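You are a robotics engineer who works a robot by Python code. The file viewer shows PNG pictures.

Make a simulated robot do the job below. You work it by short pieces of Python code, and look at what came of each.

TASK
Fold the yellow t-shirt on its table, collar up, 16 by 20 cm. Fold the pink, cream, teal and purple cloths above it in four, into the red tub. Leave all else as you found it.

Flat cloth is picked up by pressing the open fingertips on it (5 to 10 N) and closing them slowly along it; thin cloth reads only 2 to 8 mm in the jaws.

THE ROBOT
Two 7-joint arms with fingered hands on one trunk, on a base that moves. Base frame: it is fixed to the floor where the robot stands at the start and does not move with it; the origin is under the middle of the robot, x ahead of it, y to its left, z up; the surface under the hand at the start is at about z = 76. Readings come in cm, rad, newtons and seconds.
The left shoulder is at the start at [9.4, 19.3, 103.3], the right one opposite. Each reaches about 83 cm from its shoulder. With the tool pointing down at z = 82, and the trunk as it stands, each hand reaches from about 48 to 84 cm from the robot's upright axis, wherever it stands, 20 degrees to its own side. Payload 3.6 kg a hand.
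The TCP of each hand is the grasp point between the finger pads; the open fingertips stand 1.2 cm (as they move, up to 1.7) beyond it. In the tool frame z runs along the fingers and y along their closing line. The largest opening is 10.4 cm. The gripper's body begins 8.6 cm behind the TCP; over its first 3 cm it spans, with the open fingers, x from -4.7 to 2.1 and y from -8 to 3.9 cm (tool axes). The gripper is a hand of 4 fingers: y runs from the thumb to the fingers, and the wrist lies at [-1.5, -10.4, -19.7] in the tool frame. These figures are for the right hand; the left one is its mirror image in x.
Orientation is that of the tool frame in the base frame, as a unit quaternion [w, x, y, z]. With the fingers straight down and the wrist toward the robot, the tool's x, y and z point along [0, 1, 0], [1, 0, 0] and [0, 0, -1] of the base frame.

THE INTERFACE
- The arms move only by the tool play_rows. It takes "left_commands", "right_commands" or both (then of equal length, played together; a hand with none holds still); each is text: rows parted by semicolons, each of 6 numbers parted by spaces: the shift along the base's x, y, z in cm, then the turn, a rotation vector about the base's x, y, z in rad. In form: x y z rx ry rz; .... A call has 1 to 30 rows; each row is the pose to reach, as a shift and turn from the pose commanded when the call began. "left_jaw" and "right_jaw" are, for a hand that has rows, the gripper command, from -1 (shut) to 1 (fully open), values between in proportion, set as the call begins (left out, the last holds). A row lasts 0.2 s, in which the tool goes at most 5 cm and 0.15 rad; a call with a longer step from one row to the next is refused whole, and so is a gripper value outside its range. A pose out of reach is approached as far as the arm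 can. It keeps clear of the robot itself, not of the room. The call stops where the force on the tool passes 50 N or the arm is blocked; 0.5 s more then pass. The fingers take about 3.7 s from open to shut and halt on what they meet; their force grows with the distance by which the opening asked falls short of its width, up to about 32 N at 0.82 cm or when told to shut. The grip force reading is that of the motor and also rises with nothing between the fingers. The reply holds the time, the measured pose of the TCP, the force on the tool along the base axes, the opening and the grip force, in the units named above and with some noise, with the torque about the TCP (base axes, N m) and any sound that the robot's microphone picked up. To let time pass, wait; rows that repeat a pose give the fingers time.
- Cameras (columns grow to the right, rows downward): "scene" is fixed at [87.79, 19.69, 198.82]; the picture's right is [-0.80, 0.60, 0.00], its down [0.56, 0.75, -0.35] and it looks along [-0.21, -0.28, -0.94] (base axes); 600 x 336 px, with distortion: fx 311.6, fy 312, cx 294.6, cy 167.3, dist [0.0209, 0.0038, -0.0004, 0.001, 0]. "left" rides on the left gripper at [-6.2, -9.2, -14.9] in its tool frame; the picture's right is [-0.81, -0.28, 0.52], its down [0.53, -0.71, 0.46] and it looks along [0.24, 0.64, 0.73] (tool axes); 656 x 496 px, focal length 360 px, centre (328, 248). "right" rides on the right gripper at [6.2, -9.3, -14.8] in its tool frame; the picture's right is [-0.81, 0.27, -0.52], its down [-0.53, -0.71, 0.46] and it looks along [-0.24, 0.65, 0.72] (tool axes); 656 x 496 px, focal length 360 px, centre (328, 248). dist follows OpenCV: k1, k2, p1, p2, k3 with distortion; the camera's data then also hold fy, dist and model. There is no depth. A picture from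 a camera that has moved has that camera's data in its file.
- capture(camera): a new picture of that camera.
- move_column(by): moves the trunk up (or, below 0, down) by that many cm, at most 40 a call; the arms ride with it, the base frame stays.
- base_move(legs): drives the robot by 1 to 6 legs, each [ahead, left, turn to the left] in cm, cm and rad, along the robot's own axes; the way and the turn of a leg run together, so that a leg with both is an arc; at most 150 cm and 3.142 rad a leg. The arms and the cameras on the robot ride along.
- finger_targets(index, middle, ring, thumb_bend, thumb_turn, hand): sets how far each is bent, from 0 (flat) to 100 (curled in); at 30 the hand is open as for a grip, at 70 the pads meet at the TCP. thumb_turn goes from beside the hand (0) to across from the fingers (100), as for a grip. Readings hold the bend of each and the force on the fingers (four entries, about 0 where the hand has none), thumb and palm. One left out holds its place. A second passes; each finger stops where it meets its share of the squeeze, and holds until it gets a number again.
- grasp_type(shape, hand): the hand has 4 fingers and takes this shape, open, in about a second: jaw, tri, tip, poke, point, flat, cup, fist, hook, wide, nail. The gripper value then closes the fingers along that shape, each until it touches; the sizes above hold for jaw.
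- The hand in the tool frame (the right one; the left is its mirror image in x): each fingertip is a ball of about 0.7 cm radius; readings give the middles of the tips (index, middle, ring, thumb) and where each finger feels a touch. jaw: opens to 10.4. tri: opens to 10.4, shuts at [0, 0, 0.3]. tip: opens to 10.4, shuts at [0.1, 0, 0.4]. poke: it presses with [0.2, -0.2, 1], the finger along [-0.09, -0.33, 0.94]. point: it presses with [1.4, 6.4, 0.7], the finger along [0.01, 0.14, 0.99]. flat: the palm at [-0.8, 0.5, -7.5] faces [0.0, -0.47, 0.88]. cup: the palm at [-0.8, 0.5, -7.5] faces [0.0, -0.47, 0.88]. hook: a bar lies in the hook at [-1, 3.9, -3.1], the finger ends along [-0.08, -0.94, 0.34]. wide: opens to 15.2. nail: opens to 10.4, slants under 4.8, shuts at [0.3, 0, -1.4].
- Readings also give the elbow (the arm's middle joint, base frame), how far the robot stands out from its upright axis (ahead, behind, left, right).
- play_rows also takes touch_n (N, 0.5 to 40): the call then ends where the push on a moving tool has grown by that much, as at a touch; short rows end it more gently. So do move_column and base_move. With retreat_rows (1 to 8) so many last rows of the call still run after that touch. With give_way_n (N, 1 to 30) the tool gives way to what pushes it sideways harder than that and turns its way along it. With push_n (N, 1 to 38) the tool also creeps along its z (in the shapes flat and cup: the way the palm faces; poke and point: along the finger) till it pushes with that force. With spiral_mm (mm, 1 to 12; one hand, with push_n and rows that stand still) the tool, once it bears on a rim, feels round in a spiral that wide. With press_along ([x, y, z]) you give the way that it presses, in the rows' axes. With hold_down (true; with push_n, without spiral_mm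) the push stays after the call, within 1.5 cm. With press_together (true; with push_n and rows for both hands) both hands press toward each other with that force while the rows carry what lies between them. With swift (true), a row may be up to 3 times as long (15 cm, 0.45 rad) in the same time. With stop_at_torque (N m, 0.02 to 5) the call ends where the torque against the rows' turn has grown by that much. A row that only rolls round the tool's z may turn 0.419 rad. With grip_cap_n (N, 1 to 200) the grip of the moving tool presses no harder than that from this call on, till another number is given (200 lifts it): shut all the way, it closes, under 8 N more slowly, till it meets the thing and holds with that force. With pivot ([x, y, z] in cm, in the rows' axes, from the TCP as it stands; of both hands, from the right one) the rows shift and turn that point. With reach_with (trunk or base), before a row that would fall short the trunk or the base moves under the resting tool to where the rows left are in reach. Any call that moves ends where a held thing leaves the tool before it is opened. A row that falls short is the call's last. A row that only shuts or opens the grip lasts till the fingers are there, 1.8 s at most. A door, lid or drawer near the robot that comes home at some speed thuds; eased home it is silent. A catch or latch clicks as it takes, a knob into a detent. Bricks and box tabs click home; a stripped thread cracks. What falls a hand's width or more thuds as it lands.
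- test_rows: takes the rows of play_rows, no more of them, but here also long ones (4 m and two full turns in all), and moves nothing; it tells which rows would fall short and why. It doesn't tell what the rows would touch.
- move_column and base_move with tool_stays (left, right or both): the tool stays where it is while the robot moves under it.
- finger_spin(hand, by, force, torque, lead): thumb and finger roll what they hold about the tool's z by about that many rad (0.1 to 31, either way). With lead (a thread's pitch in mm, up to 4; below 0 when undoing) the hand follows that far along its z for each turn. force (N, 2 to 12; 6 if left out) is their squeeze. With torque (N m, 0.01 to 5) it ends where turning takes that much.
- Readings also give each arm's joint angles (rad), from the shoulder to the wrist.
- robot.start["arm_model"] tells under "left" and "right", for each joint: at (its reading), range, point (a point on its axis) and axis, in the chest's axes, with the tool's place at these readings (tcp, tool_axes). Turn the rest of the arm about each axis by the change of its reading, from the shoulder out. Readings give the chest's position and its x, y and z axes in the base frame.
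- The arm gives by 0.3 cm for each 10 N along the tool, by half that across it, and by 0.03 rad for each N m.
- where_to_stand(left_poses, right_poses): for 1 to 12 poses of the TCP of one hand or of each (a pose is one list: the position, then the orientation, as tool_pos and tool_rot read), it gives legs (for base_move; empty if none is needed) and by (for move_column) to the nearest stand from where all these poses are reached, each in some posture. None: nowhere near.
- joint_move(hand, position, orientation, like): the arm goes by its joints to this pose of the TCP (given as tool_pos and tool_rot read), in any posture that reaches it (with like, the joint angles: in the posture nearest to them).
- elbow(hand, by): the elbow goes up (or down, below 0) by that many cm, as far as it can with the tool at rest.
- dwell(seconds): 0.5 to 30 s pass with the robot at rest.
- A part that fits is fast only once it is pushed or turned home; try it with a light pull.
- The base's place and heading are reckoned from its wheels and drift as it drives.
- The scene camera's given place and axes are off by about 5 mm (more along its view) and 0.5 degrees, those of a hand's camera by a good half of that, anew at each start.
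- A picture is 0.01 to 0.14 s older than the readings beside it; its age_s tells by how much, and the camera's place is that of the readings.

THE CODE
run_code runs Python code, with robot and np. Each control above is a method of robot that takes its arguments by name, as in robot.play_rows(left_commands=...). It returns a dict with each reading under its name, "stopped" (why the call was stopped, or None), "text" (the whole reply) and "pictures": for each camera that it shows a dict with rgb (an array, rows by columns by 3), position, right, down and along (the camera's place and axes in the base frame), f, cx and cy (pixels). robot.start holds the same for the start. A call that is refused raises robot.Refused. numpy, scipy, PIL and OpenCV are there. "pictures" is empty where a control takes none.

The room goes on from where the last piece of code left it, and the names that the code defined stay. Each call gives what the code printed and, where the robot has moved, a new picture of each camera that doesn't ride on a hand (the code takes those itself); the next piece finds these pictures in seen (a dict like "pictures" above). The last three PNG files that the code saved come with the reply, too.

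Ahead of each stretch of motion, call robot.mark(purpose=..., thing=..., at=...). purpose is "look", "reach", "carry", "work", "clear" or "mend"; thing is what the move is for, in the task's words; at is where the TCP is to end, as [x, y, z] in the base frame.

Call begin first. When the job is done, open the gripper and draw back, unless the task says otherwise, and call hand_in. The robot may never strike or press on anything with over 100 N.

Request:
begin()

```text
The code runs in /workdir/runs/start0.
t: 0.0
left_tool_pos: [42.05, 20.33, 128.07]
left_tool_rot: [0.0, 0.707, 0.707, 0.0]
left_wrist_force: [0.0, 0.0, 0.0]
left_torque: [0.0, 0.0, 0.0]
left_width: 10.37
left_grip_force: 0.1
left_shape: jaw
left_bend: [30.0, 30.0, 30.0, 30.0, 97.0]
left_finger forces: [0.0, 0.0, 0.0, 0.0, 0.0, 0.1]
left_fingertips: [[-0.6, 5.83, 0.28], [1.06, 5.9, 0.38], [2.83, 5.98, -0.02], [0.04, -5.8, 0.17]]
left_joint angles: [0.347, 2.445, 1.281, 1.389, 2.023, -1.791, 0.672]
left_elbow: [17.4, 37.1, 127.7]
right_tool_pos: [43.22, -21.92, 132.61]
right_tool_rot: [0.0, 0.707, 0.707, 0.0]
right_wrist_force: [0.0, 0.0, 0.0]
right_torque: [0.0, 0.0, 0.0]
right_width: 10.37
right_grip_force: 0.0
right_shape: jaw
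right_bend: [30.0, 30.0, 30.0, 30.0, 97.0]
right_finger forces: [0.0, 0.1, 0.0, 0.1, 0.0, 0.0]
right_fingertips: [[0.66, 5.78, 0.31], [-1.13, 5.85, 0.43], [-2.9, 5.94, 0.04], [-0.02, -5.88, 0.26]]
right_joint angles: [0.297, 2.56, 1.349, 1.077, -1.187, 1.897, -2.637]
right_elbow: [19.1, -34.0, 129.1]
trunk travel left (down, up): [-26.0, 27.6]
robot x, y, heading: [0.17, 0.01, -0.002]
stands out: [51.0, 29.0, 44.0, 41.0]
chest position: [7.77, -0.0, 104.44]
chest axes: [[0.8066, 0.0, -0.5911], [0.0, 1.0, 0.0], [0.5911, 0.0, 0.8066]]
at 0 s; pictures: scene
```

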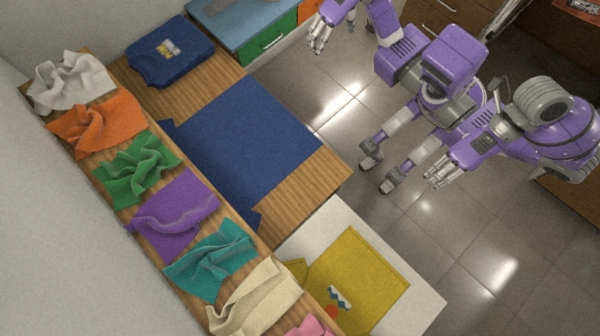

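```python
import numpy as np, cv2
from PIL import Image
print({k:(v if k not in ('pictures','text') else '...') for k,v in robot.start.items()})
def save(p,name,scale=1):
    im=Image.fromarray(p['rgb'])
    if scale!=1: im=im.resize((int(im.width*scale),int(im.height*scale)),Image.LANCZOS)
    im.save(name)
P={}
for c in ['scene','left','right']:
    r=robot.capture(camera=c)
    P[c]=r['pictures'][c]
    print({k:v for k,v in P[c].items() if k!='rgb'})
save(P['scene'],'scene.png',3)
save(P['left'],'left.png',1.5)
save(P['right'],'right.png',1.5)
```

```text
{'stopped': None, 'text': '...', 't': 0.0, 'left_tool_pos': [42.05, 20.33, 128.07], 'left_tool_rot': [0.0, 0.707, 0.707, 0.0], 'left_wrist_force': [0.0, 0.0, 0.0], 'left_torque': [0.0, 0.0, 0.0], 'left_width': 10.37, 'left_grip_force': 0.1, 'left_shape': 'jaw', 'left_bend': [30.0, 30.0, 30.0, 30.0, 97.0], 'left_finger forces': [0.0, 0.0, 0.0, 0.0, 0.0, 0.1], 'left_fingertips': [[-0.6, 5.83, 0.28], [1.06, 5.9, 0.38], [2.83, 5.98, -0.02], [0.04, -5.8, 0.17]], 'left_joint angles': [0.347, 2.445, 1.281, 1.389, 2.023, -1.791, 0.672], 'left_elbow': [17.4, 37.1, 127.7], 'right_tool_pos': [43.22, -21.92, 132.61], 'right_tool_rot': [0.0, 0.707, 0.707, 0.0], 'right_wrist_force': [0.0, 0.0, 0.0], 'right_torque': [0.0, 0.0, 0.0], 'right_width': 10.37, 'right_grip_force': 0.0, 'right_shape': 'jaw', 'right_bend': [30.0, 30.0, 30.0, 30.0, 97.0], 'right_finger forces': [0.0, 0.1, 0.0, 0.1, 0.0, 0.0], 'right_fingertips': [[0.66, 5.78, 0.31], [-1.13, 5.85, 0.43], [-2.9, 5.94, 0.04], [-0.02, -5.88, 0.26]], 'right_joint angles': [0.297, 2.56, 1.349, 1.077, -1.187, 1.897, -2.637], 'right_elbow': [19.1, -34.0, 129.1], 'trunk travel left (down, up)': [-26.0, 27.6], 'robot x, y, heading': [0.17, 0.01, -0.002], 'stands out': [51.0, 29.0, 44.0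, 41.0], 'chest position': [7.77, -0.0, 104.44], 'chest axes': [[0.8066, 0.0, -0.5911], [0.0, 1.0, 0.0], [0.5911, 0.0, 0.8066]], 'pictures': '...', 'arm_model': {'left': {'at': [0.34715, 2.44608, 1.28037, 1.38893, 2.02301, -1.79036, 0.67248], 'range': [[-1.15192, 2.96706], [-0.40143, 2.56563], [-2.56563, 2.56563], [0.03491, 2.51327], [-2.86234, 2.86234], [-2.00713, 2.00713], [-3.00197, 3.00197]], 'point': [[2.0, 12.46, 0.0], [2.0, 19.26, 0.0], [-0.45, 25.26, 6.76], [-5.97, 37.11, 24.49], [-6.64, 33.74, 33.52], [-6.4, 21.84, 49.08], [-1.14, 21.84, 47.49]], 'axis': [[0.0, -1.0, 0.0], [0.9404, 0.0, 0.3402], [0.2612, -0.6408, -0.7219], [0.9634, 0.2199, 0.1533], [-0.0122, 0.6076, -0.7942], [-0.1801, -0.7826, -0.5959], [-0.9573, 0.0001, 0.2892]], 'slides': [False, False, False, False, False, False, False], 'tcp': [13.68, 20.33, 39.33], 'tool_axes': [[-0.0001, 1.0, -0.0006], [0.807, 0.0004, 0.5905], [0.5905, -0.0004, -0.807]]}, 'right': {'at': [0.29706, 2.55953, 1.34879, 1.07669, -1.18735, 1.89752, -2.63789], 'range': [[-1.15192, 2.96706], [-0.40143, 2.56563], [-2.56563, 2.56563], [0.03491, 2.51327], [-2.86234, 2.86234], [-2.00713, 2.00713], [-3.00197, 3.00197]], 'point': [[2.0, -12.46, 0.0], [2.0, -19.26, 0.0], [-0.29, -24.41, 7.48], [-5.47, -34.04, 26.6], [-6.81, -32.37, 36.03], [-8.15, -23.42, 53.4], [-2.89, -23.42, 51.82]], 'axis': [[0.0, -1.0, 0.0], [-0.9562, 0.0, -0.2927], [-0.2445, -0.5497, 0.7988], [-0.9682, 0.184, -0.1697], [-0.0687, 0.4567, 0.887], [-0.139, 0.876, -0.4618], [0.9577, 0.0002, -0.2878]], 'slides': [False, False, False, False, False, False, False], 'tcp': [11.94, -21.92, 43.68], 'tool_axes': [[-0.0001, 1.0, 0.0005], [0.8062, -0.0002, 0.5917], [0.5917, 0.0004, -0.8062]]}}}
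{'position': array([ 87.79,  19.69, 198.82]), 'right': array([-0.8034,  0.5954,  0.    ]), 'down': array([ 0.5588,  0.754 , -0.3452]), 'along': array([-0.2055, -0.2773, -0.9385]), 'f': 311.6, 'cx': 294.6, 'cy': 167.3, 'fy': 312.0, 'dist': array([ 0.0209,  0.0038, -0.0004,  0.001 ,  0.    ]), 'model': 'radial', 'age_s': 0.108}
{'position': array([ 32.77,  14.14, 142.89]), 'right': array([-0.2752, -0.8108, -0.5165]), 'down': array([-0.7144,  0.5321, -0.4545]), 'along': array([ 0.6433,  0.244 , -0.7257]), 'f': 360.1, 'cx': 328.0, 'cy': 248.0, 'age_s': 0.085}
{'position': array([ 33.9 , -15.72, 147.5 ]), 'right': array([ 0.2751, -0.8108,  0.5167]), 'down': array([-0.7134, -0.5325, -0.4557]), 'along': array([ 0.6445, -0.2432, -0.7248]), 'f': 360.1, 'cx': 328.0, 'cy': 248.0, 'age_s': 0.101}
at 0 s; pictures: scene.png, left.png, right.png
```

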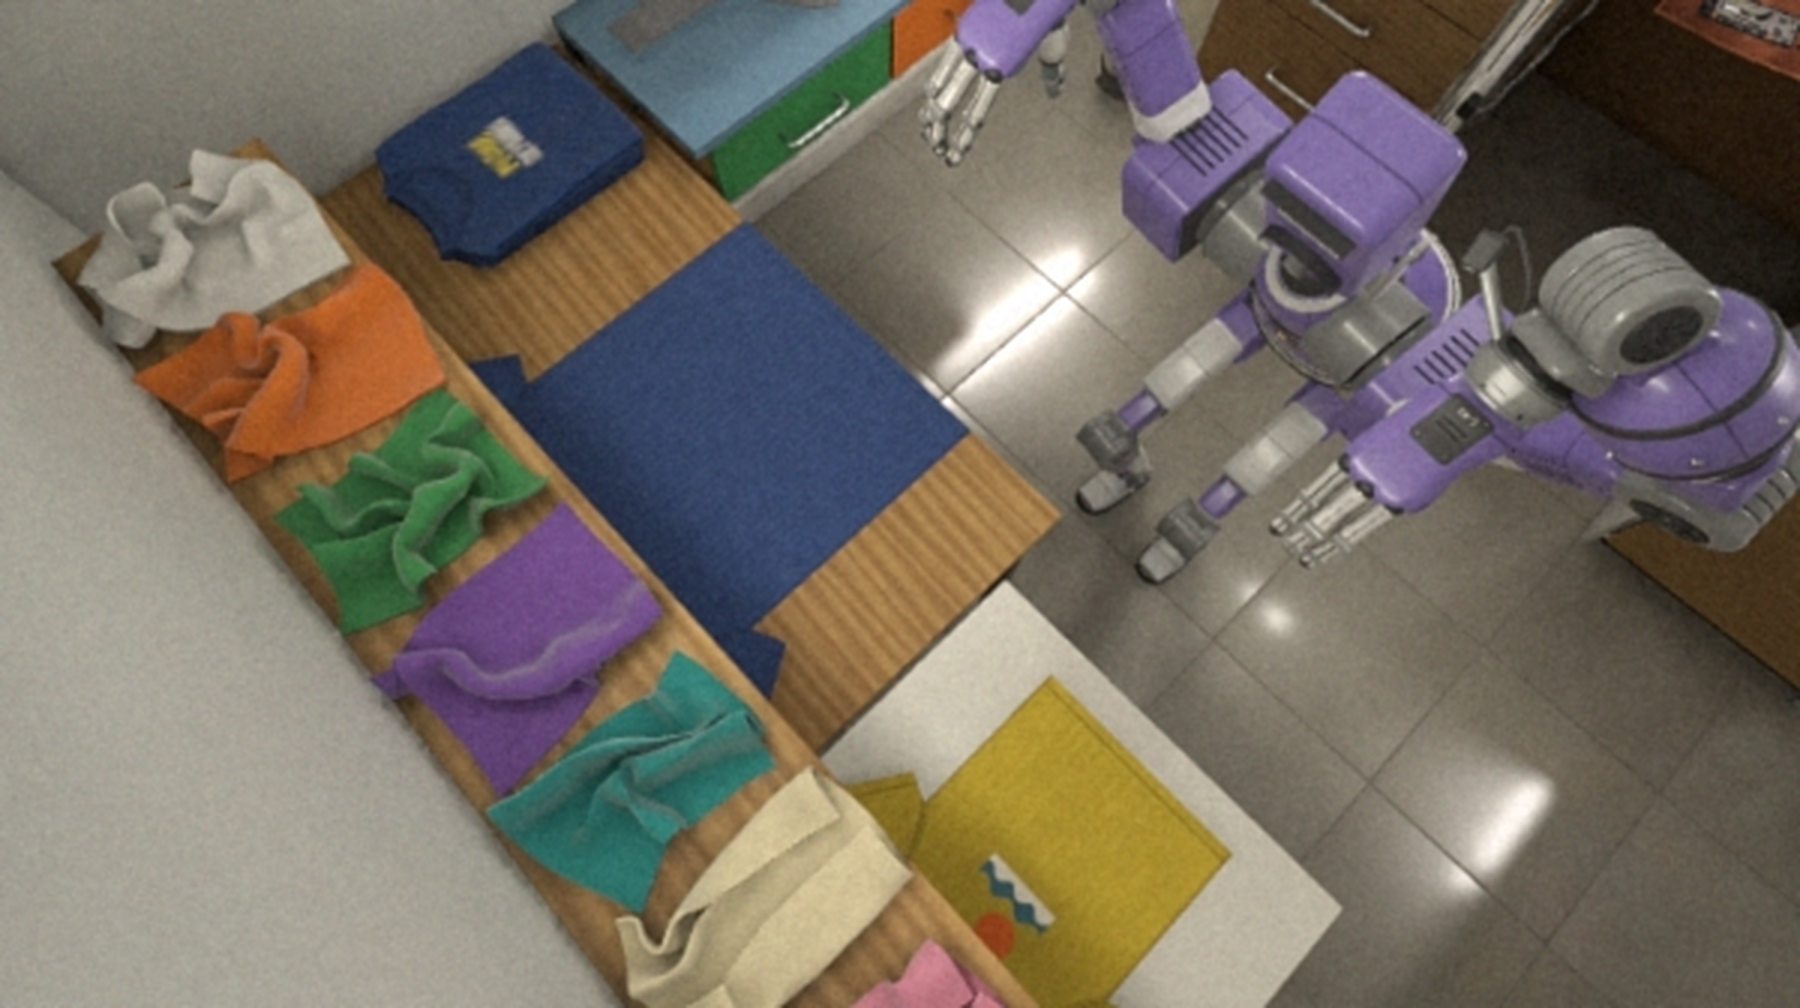

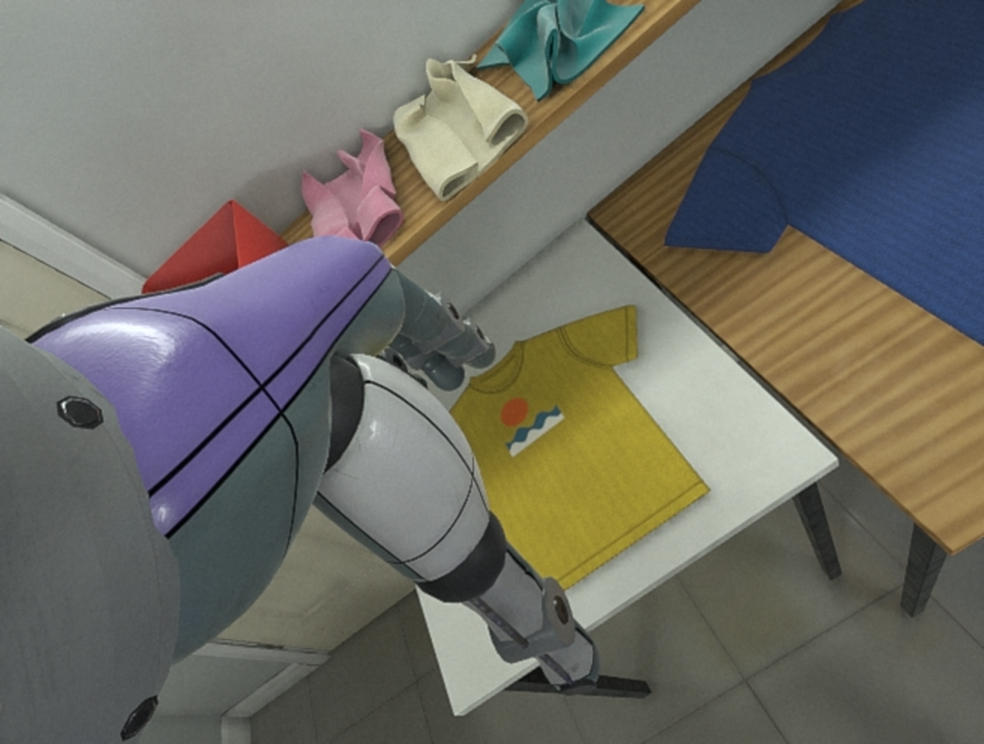

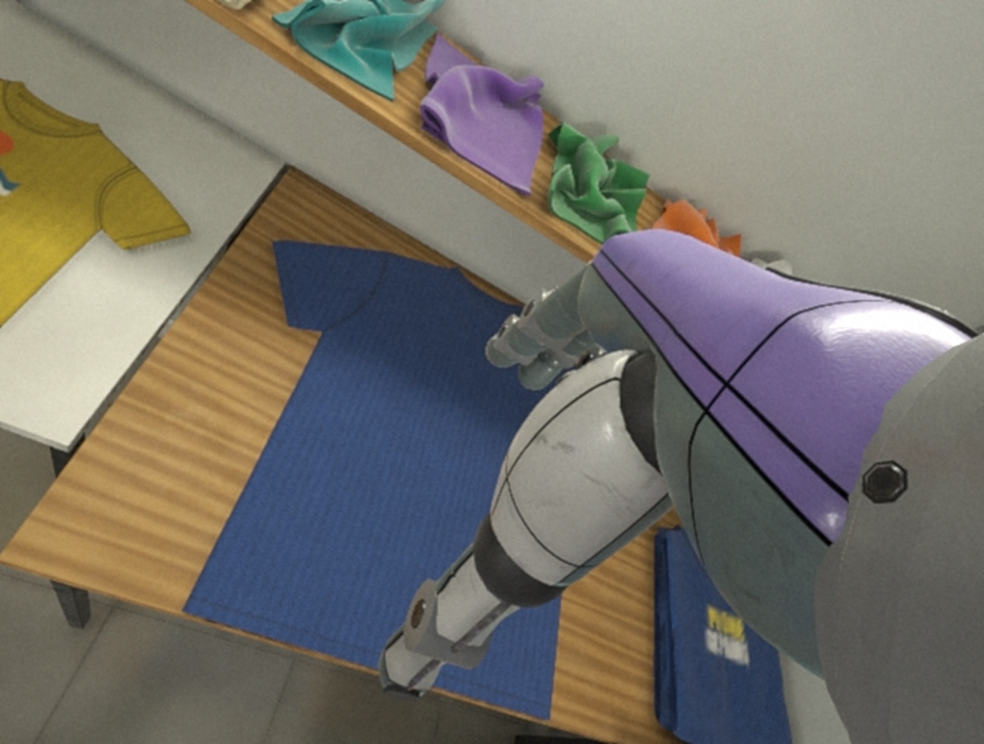

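```python
def ray(p,u,v):
    f=p['f']; fy=p.get('fy',f)
    if 'dist' in p and p['dist'] is not None:
        K=np.array([[f,0,p['cx']],[0,fy,p['cy']],[0,0,1]])
        q=cv2.undistortPoints(np.array([[[u,v]]],float),K,np.array(p['dist']))[0,0]
        x,y=q
    else:
        x=(u-p['cx'])/f; y=(v-p['cy'])/fy
    d=np.array(p['along'])+x*np.array(p['right'])+y*np.array(p['down'])
    return np.array(p['position'],float),d/np.linalg.norm(d)
def hit(p,u,v,z):
    o,d=ray(p,u,v); return o+d*(z-o[2])/d[2]
def proj(p,X):
    X=np.asarray(X,float); D=X-np.array(p['position'])
    zc=D@np.array(p['along']); x=D@np.array(p['right'])/zc; y=D@np.array(p['down'])/zc
    if 'dist' in p and p['dist'] is not None:
        k1,k2,p1,p2,k3=p['dist']; r2=x*x+y*y
        g=1+k1*r2+k2*r2**2+k3*r2**3
        x,y=x*g+2*p1*x*y+p2*(r2+2*x*x), y*g+p1*(r2+2*y*y)+2*p2*x*y
    u=p['f']*x+p['cx']; v=p.get('fy',p['f'])*y+p['cy']
    u=np.where(zc>0,u,-1e4); v=np.where(zc>0,v,-1e4)
    return np.stack([u,v],-1)
def tri(*obs):
    A=np.zeros((3,3)); b=np.zeros(3); R=[]
    for p,u,v in obs:
        o,d=ray(p,u,v); M=np.eye(3)-np.outer(d,d); A+=M; b+=M@o; R.append((o,d))
    X=np.linalg.solve(A,b)
    return X.round(1),[round(float(np.linalg.norm(np.cross(X-o,d))),2) for o,d in R]
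def top(p,z,x0,x1,y0,y1,s=10,grid=5,name=None):
    # picture: up = +x, left = +y
    xs=x1-(np.arange(int((x1-x0)*s))+.5)/s; ys=y1-(np.arange(int((y1-y0)*s))+.5)/s
    X,Y=np.meshgrid(xs,ys,indexing='ij')
    uv=proj(p,np.stack([X,Y,np.full_like(X,z)],-1)).astype(np.float32)
    im=cv2.remap(p['rgb'],uv[...,0],uv[...,1],cv2.INTER_CUBIC)
    im=np.ascontiguousarray(im)
    if grid:
        ov=im.copy()
        for x in np.arange(np.ceil(x0/grid)*grid,x1,grid):
            r=int((x1-x)*s); cv2.line(ov,(0,r),(im.shape[1],r),(255,255,255),1)
        for y in np.arange(np.ceil(y0/grid)*grid,y1,grid):
            c=int((y1-y)*s); cv2.line(ov,(c,0),(c,im.shape[0]),(255,255,255),1)
        im=cv2.addWeighted(ov,0.3,im,0.7,0)
        for x in np.arange(np.ceil(x0/grid)*grid,x1,grid):
            r=int((x1-x)*s); cv2.putText(im,'%g'%x,(2,r+4),0,0.42,(255,0,0),1,cv2.LINE_AA)
        for y in np.arange(np.ceil(y0/grid)*grid,y1,grid):
            c=int((y1-y)*s); cv2.putText(im,'%g'%y,(c-8,12),0,0.42,(255,0,0),1,cv2.LINE_AA)
    if name: Image.fromarray(im).save(name)
    return im
S,L,R=P['scene'],P['left'],P['right']
def s3(u,v): return (S,(u+.5)/3-.5,(v+.5)/3-.5)
def l15(u,v): return (L,(u+.5)/1.5-.5,(v+.5)/1.5-.5)
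def r15(u,v): return (R,(u+.5)/1.5-.5,(v+.5)/1.5-.5)
print('hem R',tri(s3(1052,677),l15(710,490)))
print('white near R',tri(s3(1008,581),l15(838,462),r15(70,448)))
print('white near L',tri(s3(1342,907),l15(455,714)))
print('wood near L',tri(s3(1061,515),l15(950,551),r15(0,558)))
print('sleeve low',tri(s3(913,772),l15(637,357),r15(128,249)))
print('sleeve up',tri(l15(635,305),r15(190,233)))
print('wood far L',tri(l15(588,215),r15(288,166)))
print('blue sleeve',tri(l15(665,245),r15(274,240)))
print('blue hem L',tri(s3(968,434),r15(185,609)))
print('teal corner',tri(s3(678,651),l15(643,5),r15(392,98)))
print('teal corner2',tri(s3(773,765),l15(538,99),r15(274,18)))
print('purple corner',tri(s3(562,503),r15(528,193)))
```

```text
hem R (array([57.5, 16.1, 75.1]), [0.23, 0.23])
white near R (array([53.8,  2.9, 75.6]), [0.61, 0.3, 0.43])
white near L (array([47.3, 57.7, 75.6]), [0.24, 0.24])
wood near L (array([41.9,  0.2, 76. ]), [0.9, 0.39, 0.55])
sleeve low (array([79.4, 15. , 76.3]), [0.48, 0.38, 0.45])
sleeve up (array([86.1, 11.2, 78. ]), [0.12, 0.12])
wood far L (array([109.1,   9. ,  78.1]), [0.27, 0.27])
blue sleeve (array([93.5,  2.4, 77.6]), [0.4, 0.4])
blue hem L (array([ 44.6, -17.3,  75.9]), [0.78, 0.78])
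teal corner (array([ 92.9,  -5.4, 111.1]), [0.56, 0.27, 0.6])
teal corner2 (array([ 91.5,   8.6, 110.9]), [0.63, 0.28, 0.62])
purple corner (array([ 94.3, -24.4, 111.7]), [0.68, 0.68])
at 0 s; pictures: none, as the robot has not moved
```

```python
a=top(S,75.7,30,120,-90,75,s=8,grid=10,name='t1.png')
b=top(S,110.5,80,125,-85,75,s=9,grid=5,name='t2.png')
c=top(L,75.7,35,125,-15,85,s=9,grid=5,name='t3.png')
```

```text
at 0 s; pictures: t1.png, t2.png, t3.png
```

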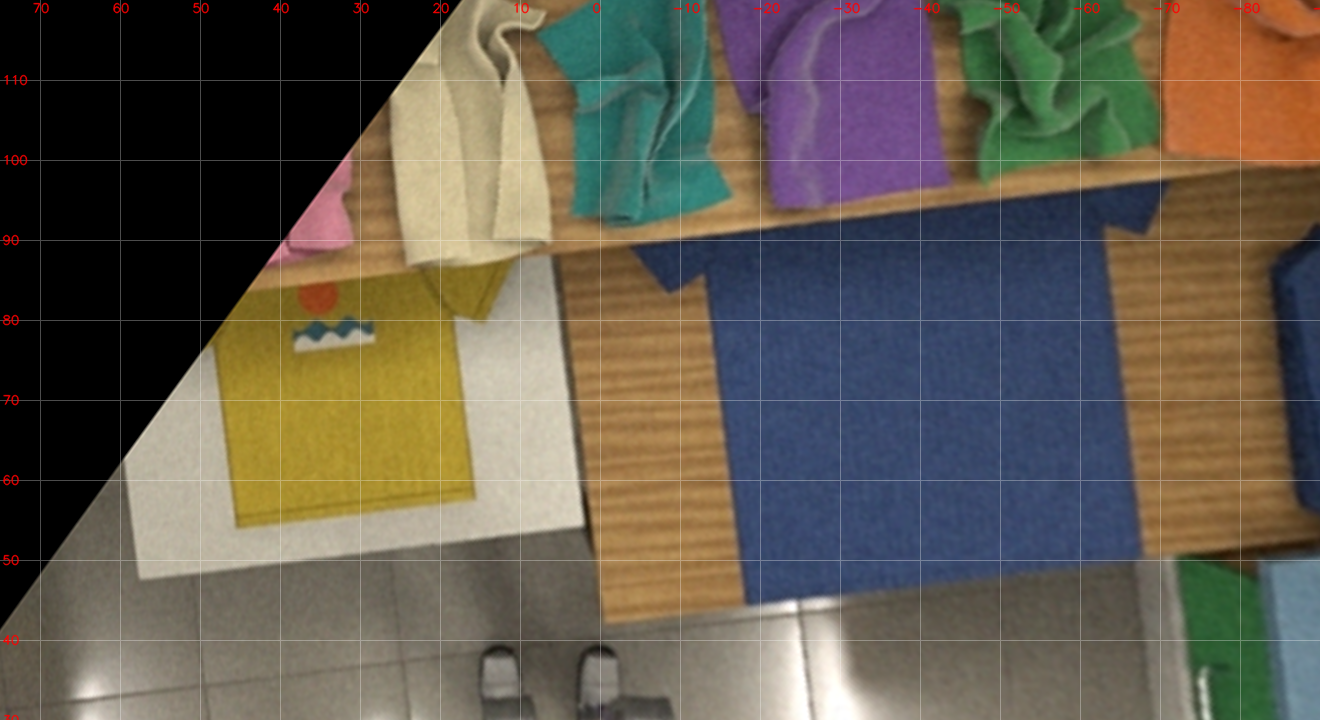

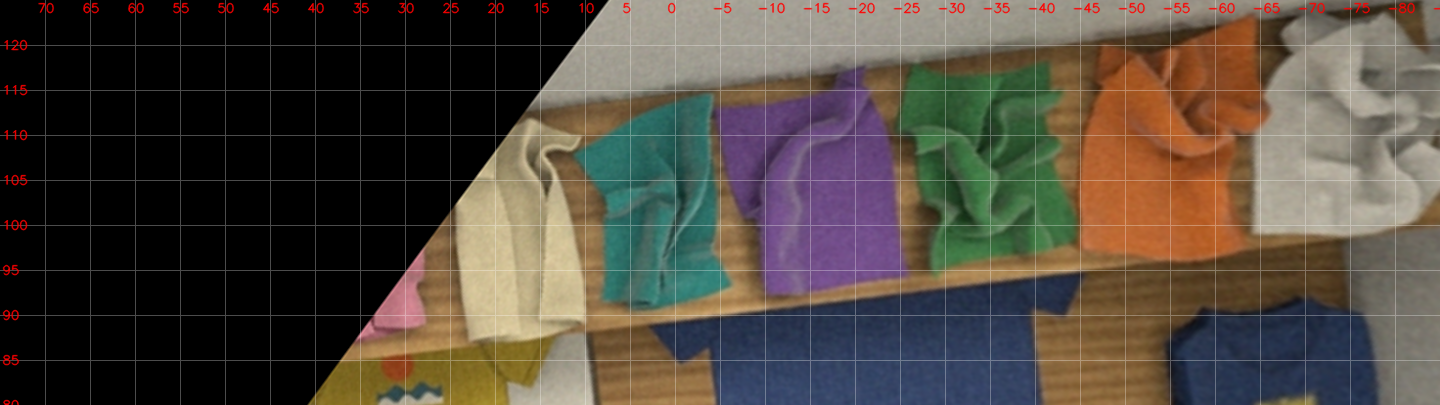

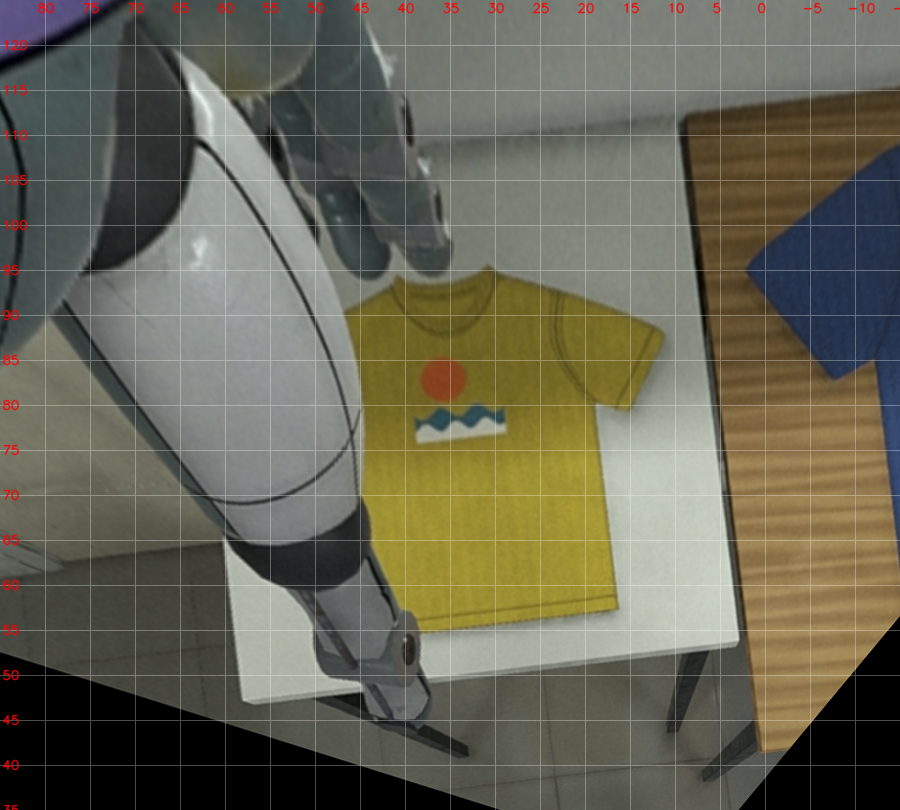

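```python
from scipy.spatial.transform import Rotation as Rot, Slerp
TH=0.12
RZ=Rot.from_rotvec([0,0,TH])
def W(a,b=None,z=None):   # room frame -> base frame
    v=np.array(a,float) if b is None else np.array([a,b,z],float)
    return RZ.apply(v)
def A(v): return RZ.inv().apply(np.array(v,float))
def q2R(q): return Rot.from_quat([q[1],q[2],q[3],q[0]])
def R2q(R): q=R.as_quat(); return [float(q[3]),float(q[0]),float(q[1]),float(q[2])]
DOWN=q2R([0,0.70710678,0.70710678,0])
def ori(yaw=0,pitch=0,roll=0):
    # in room frame; yaw about z (0: fingers far, thumb near); pitch>0: fingers point forward(+a); roll>0: fingers point to left(+b); degrees; tilts about room axes
    return RZ*Rot.from_rotvec([np.radians(roll),-np.radians(pitch),0])*Rot.from_rotvec([0,0,np.radians(yaw)])*DOWN
def camA(p):
    q=dict(p)
    for k in ('position','right','down','along'): q[k]=A(p[k])
    return q
last=dict(robot.start)
def fmt(rows): return '; '.join(' '.join('%.4f'%x for x in r) for r in rows)
def rel(p0,R0,p,R): return list(np.array(p)-p0)+list((R*R0.inv()).as_rotvec())
# reach test with poses given relative to the robot as it stands (x ahead)
def oriR(*a,**k): return RZ.inv()*ori(*a,**k)
def test(hand,poses):
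    p0=np.array(last[hand+'_tool_pos']); R0=q2R(last[hand+'_tool_rot'])
    r=robot.test_rows(**{hand+'_commands':fmt([rel(p0,R0,p,R) for p,R in poses])})
    return r
r=test('right',[([46,-13,77],oriR())]); print(r.keys()); print(r['text'])
for x in (36,40,44,80,84,88):
    print(x,test('right',[([46,-13,100],oriR()),([x,-13,77],oriR())])['text'])
a=top(camA(L),75.7,45,118,-15,65,s=12,grid=5,name='t3.png')
a=top(camA(S),75.7,45,118,-15,65,s=12,grid=5,name='t1.png')
a=top(camA(L),110.5,75,125,-15,80,s=12,grid=5,name='t2.png')
```

```text
dict_keys(['stopped', 'text', 'every row is in reach', 'right fingertips at the last pose, as now bent (base frame)', 'pictures'])
every row is in reach
right fingertips at the last pose, as now bent (base frame): [[51.8, -12.4, 76.7], [51.9, -14.1, 76.6], [51.9, -15.8, 77.0], [40.1, -13.0, 76.8]]
36 right hand would fall short: row 2 (row 2: joint 4 at its end (1 is at the shoulder); short by 15.6 cm and 0.0 rad; the last pose is in reach with the trunk moved by 10.0 cm; with reach_with the robot looks for a place from which the rows are in reach)
right fingertips at the last pose, as now bent (base frame): [[41.8, -12.4, 76.7], [41.9, -14.1, 76.6], [41.9, -15.8, 77.0], [30.1, -13.0, 76.8]]
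40 right hand would fall short: row 2 (row 2: joint 4 at its end (1 is at the shoulder); short by 11.8 cm and 0.0 rad; the last pose is in reach with the trunk moved by 5.0 cm; with reach_with the robot looks for a place from which the rows are in reach)
right fingertips at the last pose, as now bent (base frame): [[45.8, -12.4, 76.7], [45.9, -14.1, 76.6], [45.9, -15.8, 77.0], [34.1, -13.0, 76.8]]
44 every row is in reach
right fingertips at the last pose, as now bent (base frame): [[49.8, -12.4, 76.7], [49.9, -14.1, 76.6], [49.9, -15.8, 77.0], [38.1, -13.0, 76.8]]
80 right hand would fall short: row 2 (row 2: joint 2 at its end (1 is at the shoulder); short by 13.3 cm and 0.0 rad; the last pose is in reach with the trunk moved by -5.0 cm; with reach_with the robot looks for a place from which the rows are in reach)
right fingertips at the last pose, as now bent (base frame): [[85.8, -12.4, 76.7], [85.9, -14.1, 76.6], [85.9, -15.8, 77.0], [74.1, -13.0, 76.8]]
84 right hand would fall short: row 2 (row 2: joint 2 at its end (1 is at the shoulder); short by 17.6 cm and 0.0 rad; the last pose is in reach with the trunk moved by -20.0 cm; with reach_with the robot looks for a place from which the rows are in reach)
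right fingertips at the last pose, as now bent (base frame): [[89.8, -12.4, 76.7], [89.9, -14.1, 76.6], [89.9, -15.8, 77.0], [78.1, -13.0, 76.8]]
88 right hand would fall short: row 2 (row 2: joint 2 at its end (1 is at the shoulder); short by 21.9 cm and 0.0 rad; no clear posture reaches the last pose from here; it does with the base 10.0 cm ahead and 0.0 to the left and the trunk moved by -15.0; with reach_with the robot looks for a place from which the rows are in reach)
right fingertips at the last pose, as now bent (base frame): [[93.8, -12.4, 76.7], [93.9, -14.1, 76.6], [93.9, -15.8, 77.0], [82.1, -13.0, 76.8]]
at 0 s; pictures: scene, t3.png, t1.png, t2.png
```

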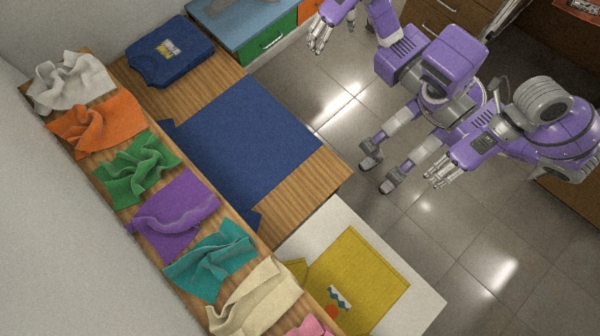

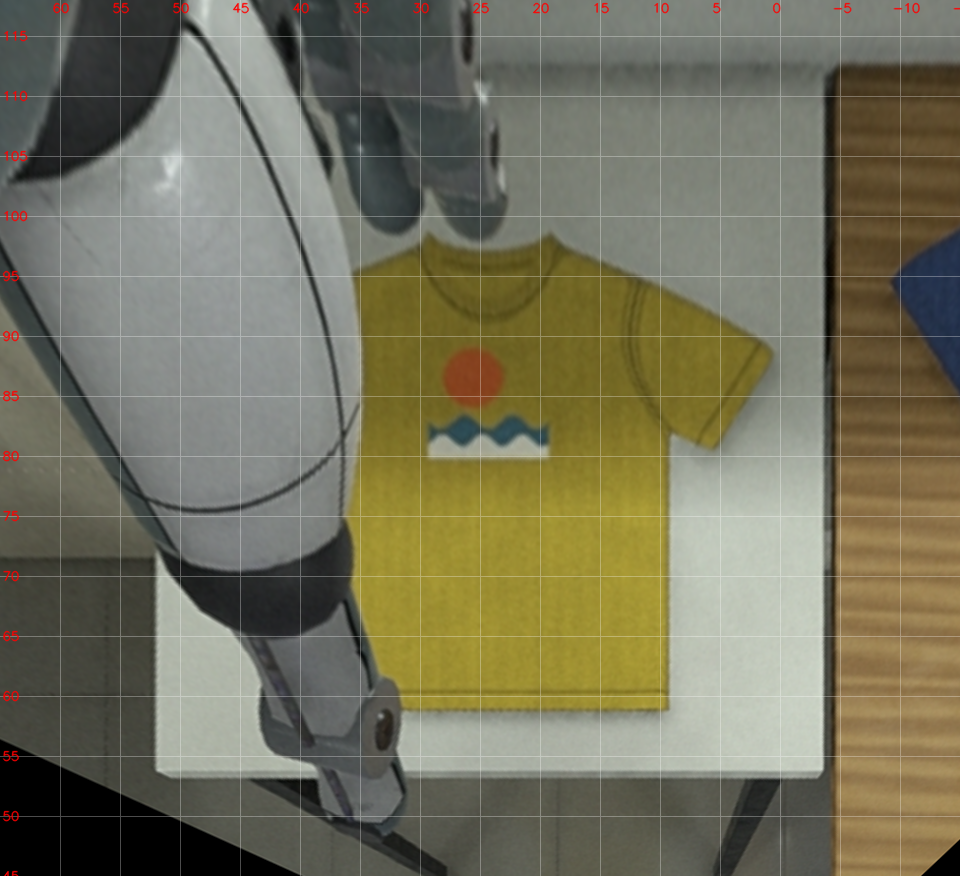

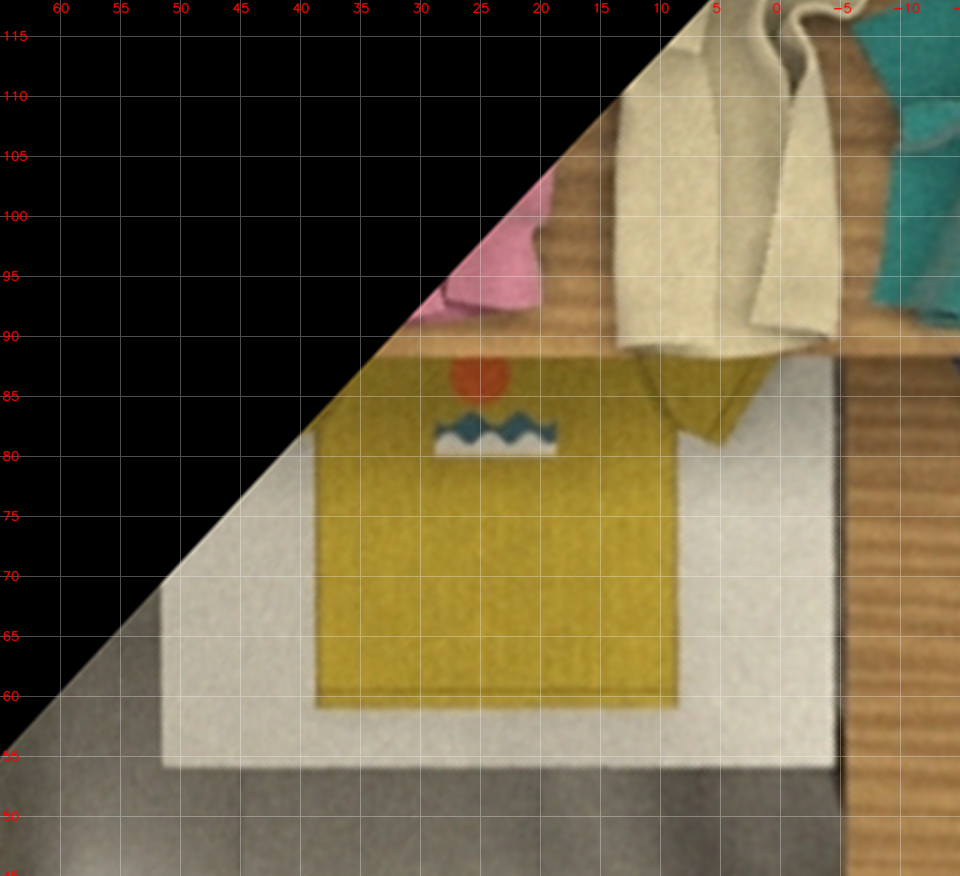

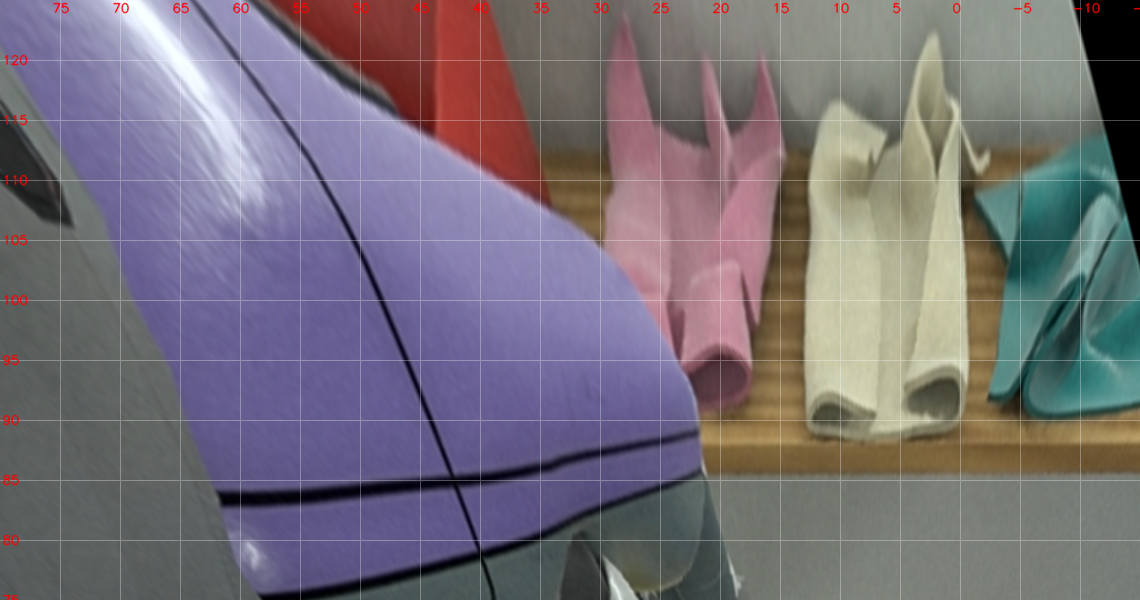

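```python
from scipy.optimize import least_squares
AM=robot.start['arm_model']
def chest(rd): return np.array(rd['chest position'],float),np.array(rd['chest axes'],float).T
def _rot(ax,t):
    x,y,z=ax; K=np.array([[0,-z,y],[z,0,-x],[-y,x,0]]); return np.eye(3)+np.sin(t)*K+(1-np.cos(t))*K@K
_M={h:dict(at=np.array(AM[h]['at']),pt=np.array(AM[h]['point']),ax=np.array([np.array(a)/np.linalg.norm(a) for a in AM[h]['axis']]),tcp=np.array(AM[h]['tcp']),TA=Rot.from_matrix(np.array(AM[h]['tool_axes']).T).as_matrix(),rg=np.array(AM[h]['range'])) for h in ('left','right')}
def fk(h,q,ch):
    m=_M[h]; t,Rm=ch[0].copy(),ch[1].copy(); pts=[];axs=[]
    for i in range(7):
        p=m['pt'][i]; pts.append(t+Rm@p); axs.append(Rm@m['ax'][i])
        Ri=_rot(m['ax'][i],q[i]-m['at'][i]); t=t+Rm@(p-Ri@p); Rm=Rm@Ri
    return t+Rm@m['tcp'],Rm@m['TA'],np.array(pts),np.array(axs)
ch0=chest(robot.start)
for h in ('left','right'):
    p,Rm,pts,axs=fk(h,robot.start[h+'_joint angles'],ch0); print(p.round(1),Rm.round(2)); print(pts.round(1)); print(axs.round(2))
def ik(h,p,R,ch,q0,w=0.02,qref=None):
    m=_M[h]; Rt=R.as_matrix(); lo,hi=m['rg'].T; qref=np.array(q0 if qref is None else qref)
    def f(q):
        pp,Rm,_,_=fk(h,q,ch); return np.r_[(pp-p)/10,Rot.from_matrix(Rm@Rt.T).as_rotvec(),w*(q-qref)]
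    s=least_squares(f,np.clip(q0,lo+1e-3,hi-1e-3),bounds=(lo,hi),max_nfev=60)
    e=f(s.x); return s.x,np.linalg.norm(e[:3])*10,np.linalg.norm(e[3:6])
rng=np.random.default_rng(0)
def sols(h,p,R,ch,n=25):
    out=[]
    lo,hi=_M[h]['rg'].T
    for i in range(n):
        q,e1,e2=ik(h,np.array(p,float),R,ch,rng.uniform(lo,hi),w=0.002)
        if e1<0.3 and e2<0.02: out.append(q)
    return out
for h,s in (('left',1),('right',-1)):
  for p in ([46,13*s,77],[65,13*s,77],[78,13*s,77]):
    print(h,p)
    for q in sorted(sols(h,p,oriR(),ch0,14),key=lambda q:fk(h,q,ch0)[2][3][2]):
        print('  ',q.round(2),'elbow',fk(h,q,ch0)[2][3].round(0))
```

```text
[ 42.   20.4 128.1] [[-0.  1. -0.]
 [ 1.  0. -0.]
 [-0. -0. -1.]]
[[  9.4  12.5 103.3]
 [  9.4  19.3 103.3]
 [ 11.4  25.3 110.2]
 [ 17.4  37.1 127.7]
 [ 22.2  33.8 135.4]
 [ 31.6  21.9 147.8]
 [ 34.9  21.9 143.4]]
[[ 0.   -1.    0.  ]
 [ 0.96  0.   -0.28]
 [-0.22 -0.64 -0.74]
 [ 0.87  0.22 -0.45]
 [-0.48  0.61 -0.63]
 [-0.5  -0.78 -0.37]
 [-0.6   0.    0.8 ]]
[ 43.2 -21.9 132.6] [[ 0.  1.  0.]
 [ 1. -0.  0.]
 [ 0.  0. -1.]]
[[  9.4 -12.5 103.3]
 [  9.4 -19.3 103.3]
 [ 12.  -24.4 110.6]
 [ 19.1 -34.  129.1]
 [ 23.6 -32.3 137.5]
 [ 32.8 -23.4 152.3]
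 [ 36.1 -23.4 147.9]]
[[ 0.   -1.    0.  ]
 [-0.94  0.    0.33]
 [ 0.28 -0.55  0.79]
 [-0.88  0.18  0.44]
 [ 0.47  0.46  0.76]
 [-0.39  0.88 -0.29]
 [ 0.6   0.   -0.8 ]]
left [46, 13, 77]
   [ 1.06  0.53 -0.53  2.4   0.33 -1.9   0.78] elbow [23. 34. 79.]
   [ 1.37  0.81 -0.92  2.4  -2.6   1.73 -1.99] elbow [26. 40. 87.]
   [ 1.43  0.84 -0.99  2.4   0.57 -1.7   1.2 ] elbow [27. 41. 89.]
   [ 1.94  0.94 -1.55  2.4  -2.46  1.49 -1.65] elbow [29. 43. 98.]
   [ 2.31  0.9  -1.96  2.4  -2.42  1.33 -1.47] elbow [ 31.  42. 104.]
   [-0.51  2.38  0.82  2.4  -2.41  1.15 -1.25] elbow [ 32.  39. 111.]
   [-0.31  2.57  0.58  2.4   0.7  -0.98  2.11] elbow [ 33.  35. 117.]
   [-0.31  2.57  0.58  2.4   0.7  -0.98  2.11] elbow [ 33.  35. 117.]
left [65, 13, 77]
   [ 1.31  0.06 -0.21  1.61  0.06 -1.63  0.21] elbow [31. 20. 81.]
   [ 1.34  0.17 -0.34  1.61  0.18 -1.61  0.34] elbow [32. 24. 82.]
   [ 1.41  0.32 -0.52  1.61 -2.8   1.57 -2.64] elbow [32. 28. 84.]
   [ 1.81  0.63 -1.22  1.61  0.75 -1.3   0.94] elbow [35. 35. 94.]
   [-1.15  2.48  1.67  1.61  0.85 -1.19  1.06] elbow [35. 36. 98.]
   [-0.71  2.57  1.02  1.61  1.07 -0.86  1.32] elbow [ 37.  34. 108.]
left [78, 13, 77]
   [ 1.83  0.09 -0.56  0.65  0.39 -1.12  0.28] elbow [39. 20. 94.]
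   [ 1.89  0.15 -0.85  0.65  0.62 -1.08  0.38] elbow [40. 22. 95.]
   [ 1.94  0.19 -1.07  0.65  0.8  -1.03  0.44] elbow [40. 23. 97.]
   [ 2.    0.22 -1.25  0.65  0.95 -0.98  0.49] elbow [40. 23. 98.]
   [ 2.01  0.22 -1.3   0.65  0.98 -0.97  0.5 ] elbow [40. 23. 98.]
   [ 2.06  0.23 -1.46  0.65 -2.03  0.92 -2.61] elbow [40. 24. 99.]
   [ 2.06 -0.39  1.46  0.65  1.89  0.88  2.81] elbow [39. 10. 99.]
   [ 2.15  0.23 -1.76  0.65 -1.78  0.83 -2.57] elbow [ 40.  23. 101.]
   [ 2.23 -0.36  2.03  0.65  1.41  0.7   2.79] elbow [ 39.  11. 103.]
right [46, -13, 77]
   [ 0.84 -0.07 -0.16  2.4  -0.14 -1.96  0.07] elbow [ 19. -17.  73.]
   [ 0.83 -0.11 -0.14  2.4  -0.17 -1.96  0.02] elbow [ 18. -15.  73.]
   [ 0.82 -0.24 -0.08  2.4  -0.27 -1.93 -0.14] elbow [ 18. -11.  74.]
   [ 0.82 -0.26 -0.07  2.4   2.86  1.92  2.99] elbow [ 18. -11.  74.]
   [ 0.81 -0.4  -0.    2.4   2.77  1.87  2.84] elbow [17. -7. 76.]
   [ 2.14  0.93 -1.76  2.4  -2.43  1.41 -1.56] elbow [ 30. -43. 101.]
   [ 2.14  0.93 -1.77  2.4   0.71 -1.41  1.59] elbow [ 30. -43. 101.]
   [ 2.41  0.87 -2.07  2.4   0.73 -1.28  1.73] elbow [ 31. -41. 106.]
   [ 2.61  0.77 -2.3   2.4   0.74 -1.16  1.87] elbow [ 32. -40. 111.]
   [-0.41  2.46  0.7   2.4   0.73 -1.07  1.99] elbow [ 32. -37. 114.]
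   [-0.32  2.57  0.58  2.4   0.7  -0.98  2.11] elbow [ 33. -35. 117.]
right [65, -13, 77]
   [ 1.29 -0.07 -0.08  1.61 -0.07 -1.63  0.08] elbow [ 31. -17.  80.]
   [ 1.31  0.06 -0.21  1.61  0.06 -1.63  0.21] elbow [ 31. -20.  81.]
   [ 1.35  0.19 -0.36  1.61  0.21 -1.61  0.36] elbow [ 32. -24.  82.]
   [ 1.46  0.39 -0.63  1.61  0.42 -1.53  0.59] elbow [ 33. -29.  85.]
   [ 1.8   0.62 -1.19  1.61  0.73 -1.31  0.93] elbow [ 35. -35.  94.]
   [ 1.99  0.66 -1.47  1.61  0.85 -1.19  1.06] elbow [ 35. -36.  98.]
   [-0.71  2.56  1.03  1.61  1.07 -0.86  1.32] elbow [ 37. -34. 108.]
   [-0.71  2.57  1.02  1.61  1.07 -0.86  1.32] elbow [ 37. -34. 108.]
   [-0.71  2.57  1.02  1.61 -2.07  0.86 -1.82] elbow [ 37. -34. 108.]
   [-0.71  2.57  1.02  1.61  1.07 -0.86  1.32] elbow [ 37. -34. 108.]
   [-0.71  2.57  1.02  1.61 -2.07  0.86 -1.82] elbow [ 37. -34. 108.]
   [-0.71  2.57  1.02  1.61 -2.07  0.86 -1.82] elbow [ 37. -34. 108.]
right [78, -13, 77]
   [ 1.79 -0.17  0.27  0.65 -0.3  -1.13 -0.02] elbow [ 39. -15.  93.]
   [ 1.81  0.05 -0.43  0.65  0.28 -1.14  0.24] elbow [ 39. -20.  94.]
   [ 1.81  0.05 -0.44  0.65  0.28 -1.14  0.24] elbow [ 39. -20.  94.]
   [ 1.94  0.19 -1.06  0.65  0.79 -1.03  0.44] elbow [ 40. -23.  97.]
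   [ 2.04  0.23 -1.42  0.65 -2.07  0.94 -2.62] elbow [ 40. -23.  99.]
   [ 2.05  0.23 -1.44  0.65  1.09 -0.93  0.53] elbow [ 40. -23.  99.]
   [ 2.09  0.23 -1.57  0.65 -1.94  0.89 -2.59] elbow [ 40. -24. 100.]
   [ 2.26  0.18 -2.15  0.65 -1.42  0.71 -2.56] elbow [ 41. -22. 103.]
at 0 s; pictures: none, as the robot has not moved
```

```python
a=top(camA(S),0,-130,90,-110,130,s=4,grid=20,name='t1.png')
for n,(u,v) in dict(deskleg=(1600,540),deskedge=(1800,700),foot=(1085,500),foot2=(1145,575),cab=(1440,120)).items():
    print(n,[A(hit(*s3(u,v),z)).round(0) for z in (0,40,75)])
im=np.array(Image.fromarray(S['rgb']).resize((1800,1008),Image.LANCZOS))
for h in ('left','right'):
    p,Rm,pts,axs=fk(h,robot.start[h+'_joint angles'],ch0)
    for X in list(pts)+[p,P[h]['position']]:
        u,v=(proj(S,X)+.5)*3; d=(X-S['position'])@S['along']
        cv2.circle(im,(int(u),int(v)),4,(255,0,0),-1); cv2.circle(im,(int(u),int(v)),int(5*311.6*3/d),(255,255,0),1)
Image.fromarray(im[:700,850:]).save('t2.png')
```

```text
deskleg [array([-69.,  70.,   0.]), array([-37.,  58.,  40.]), array([-9., 47., 75.])]
deskedge [array([-68., 116.,   0.]), array([-36.,  95.,  40.]), array([-8., 76., 75.])]
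foot [array([  6., -13.,   0.]), array([23., -9., 40.]), array([37., -5., 75.])]
foot2 [array([9., 7., 0.]), array([25.,  8., 40.]), array([40.,  8., 75.])]
cab [array([-140.,  -22.,    0.]), array([-94., -15.,  40.]), array([-53., -10.,  75.])]
at 0 s; pictures: t1.png, t2.png
```

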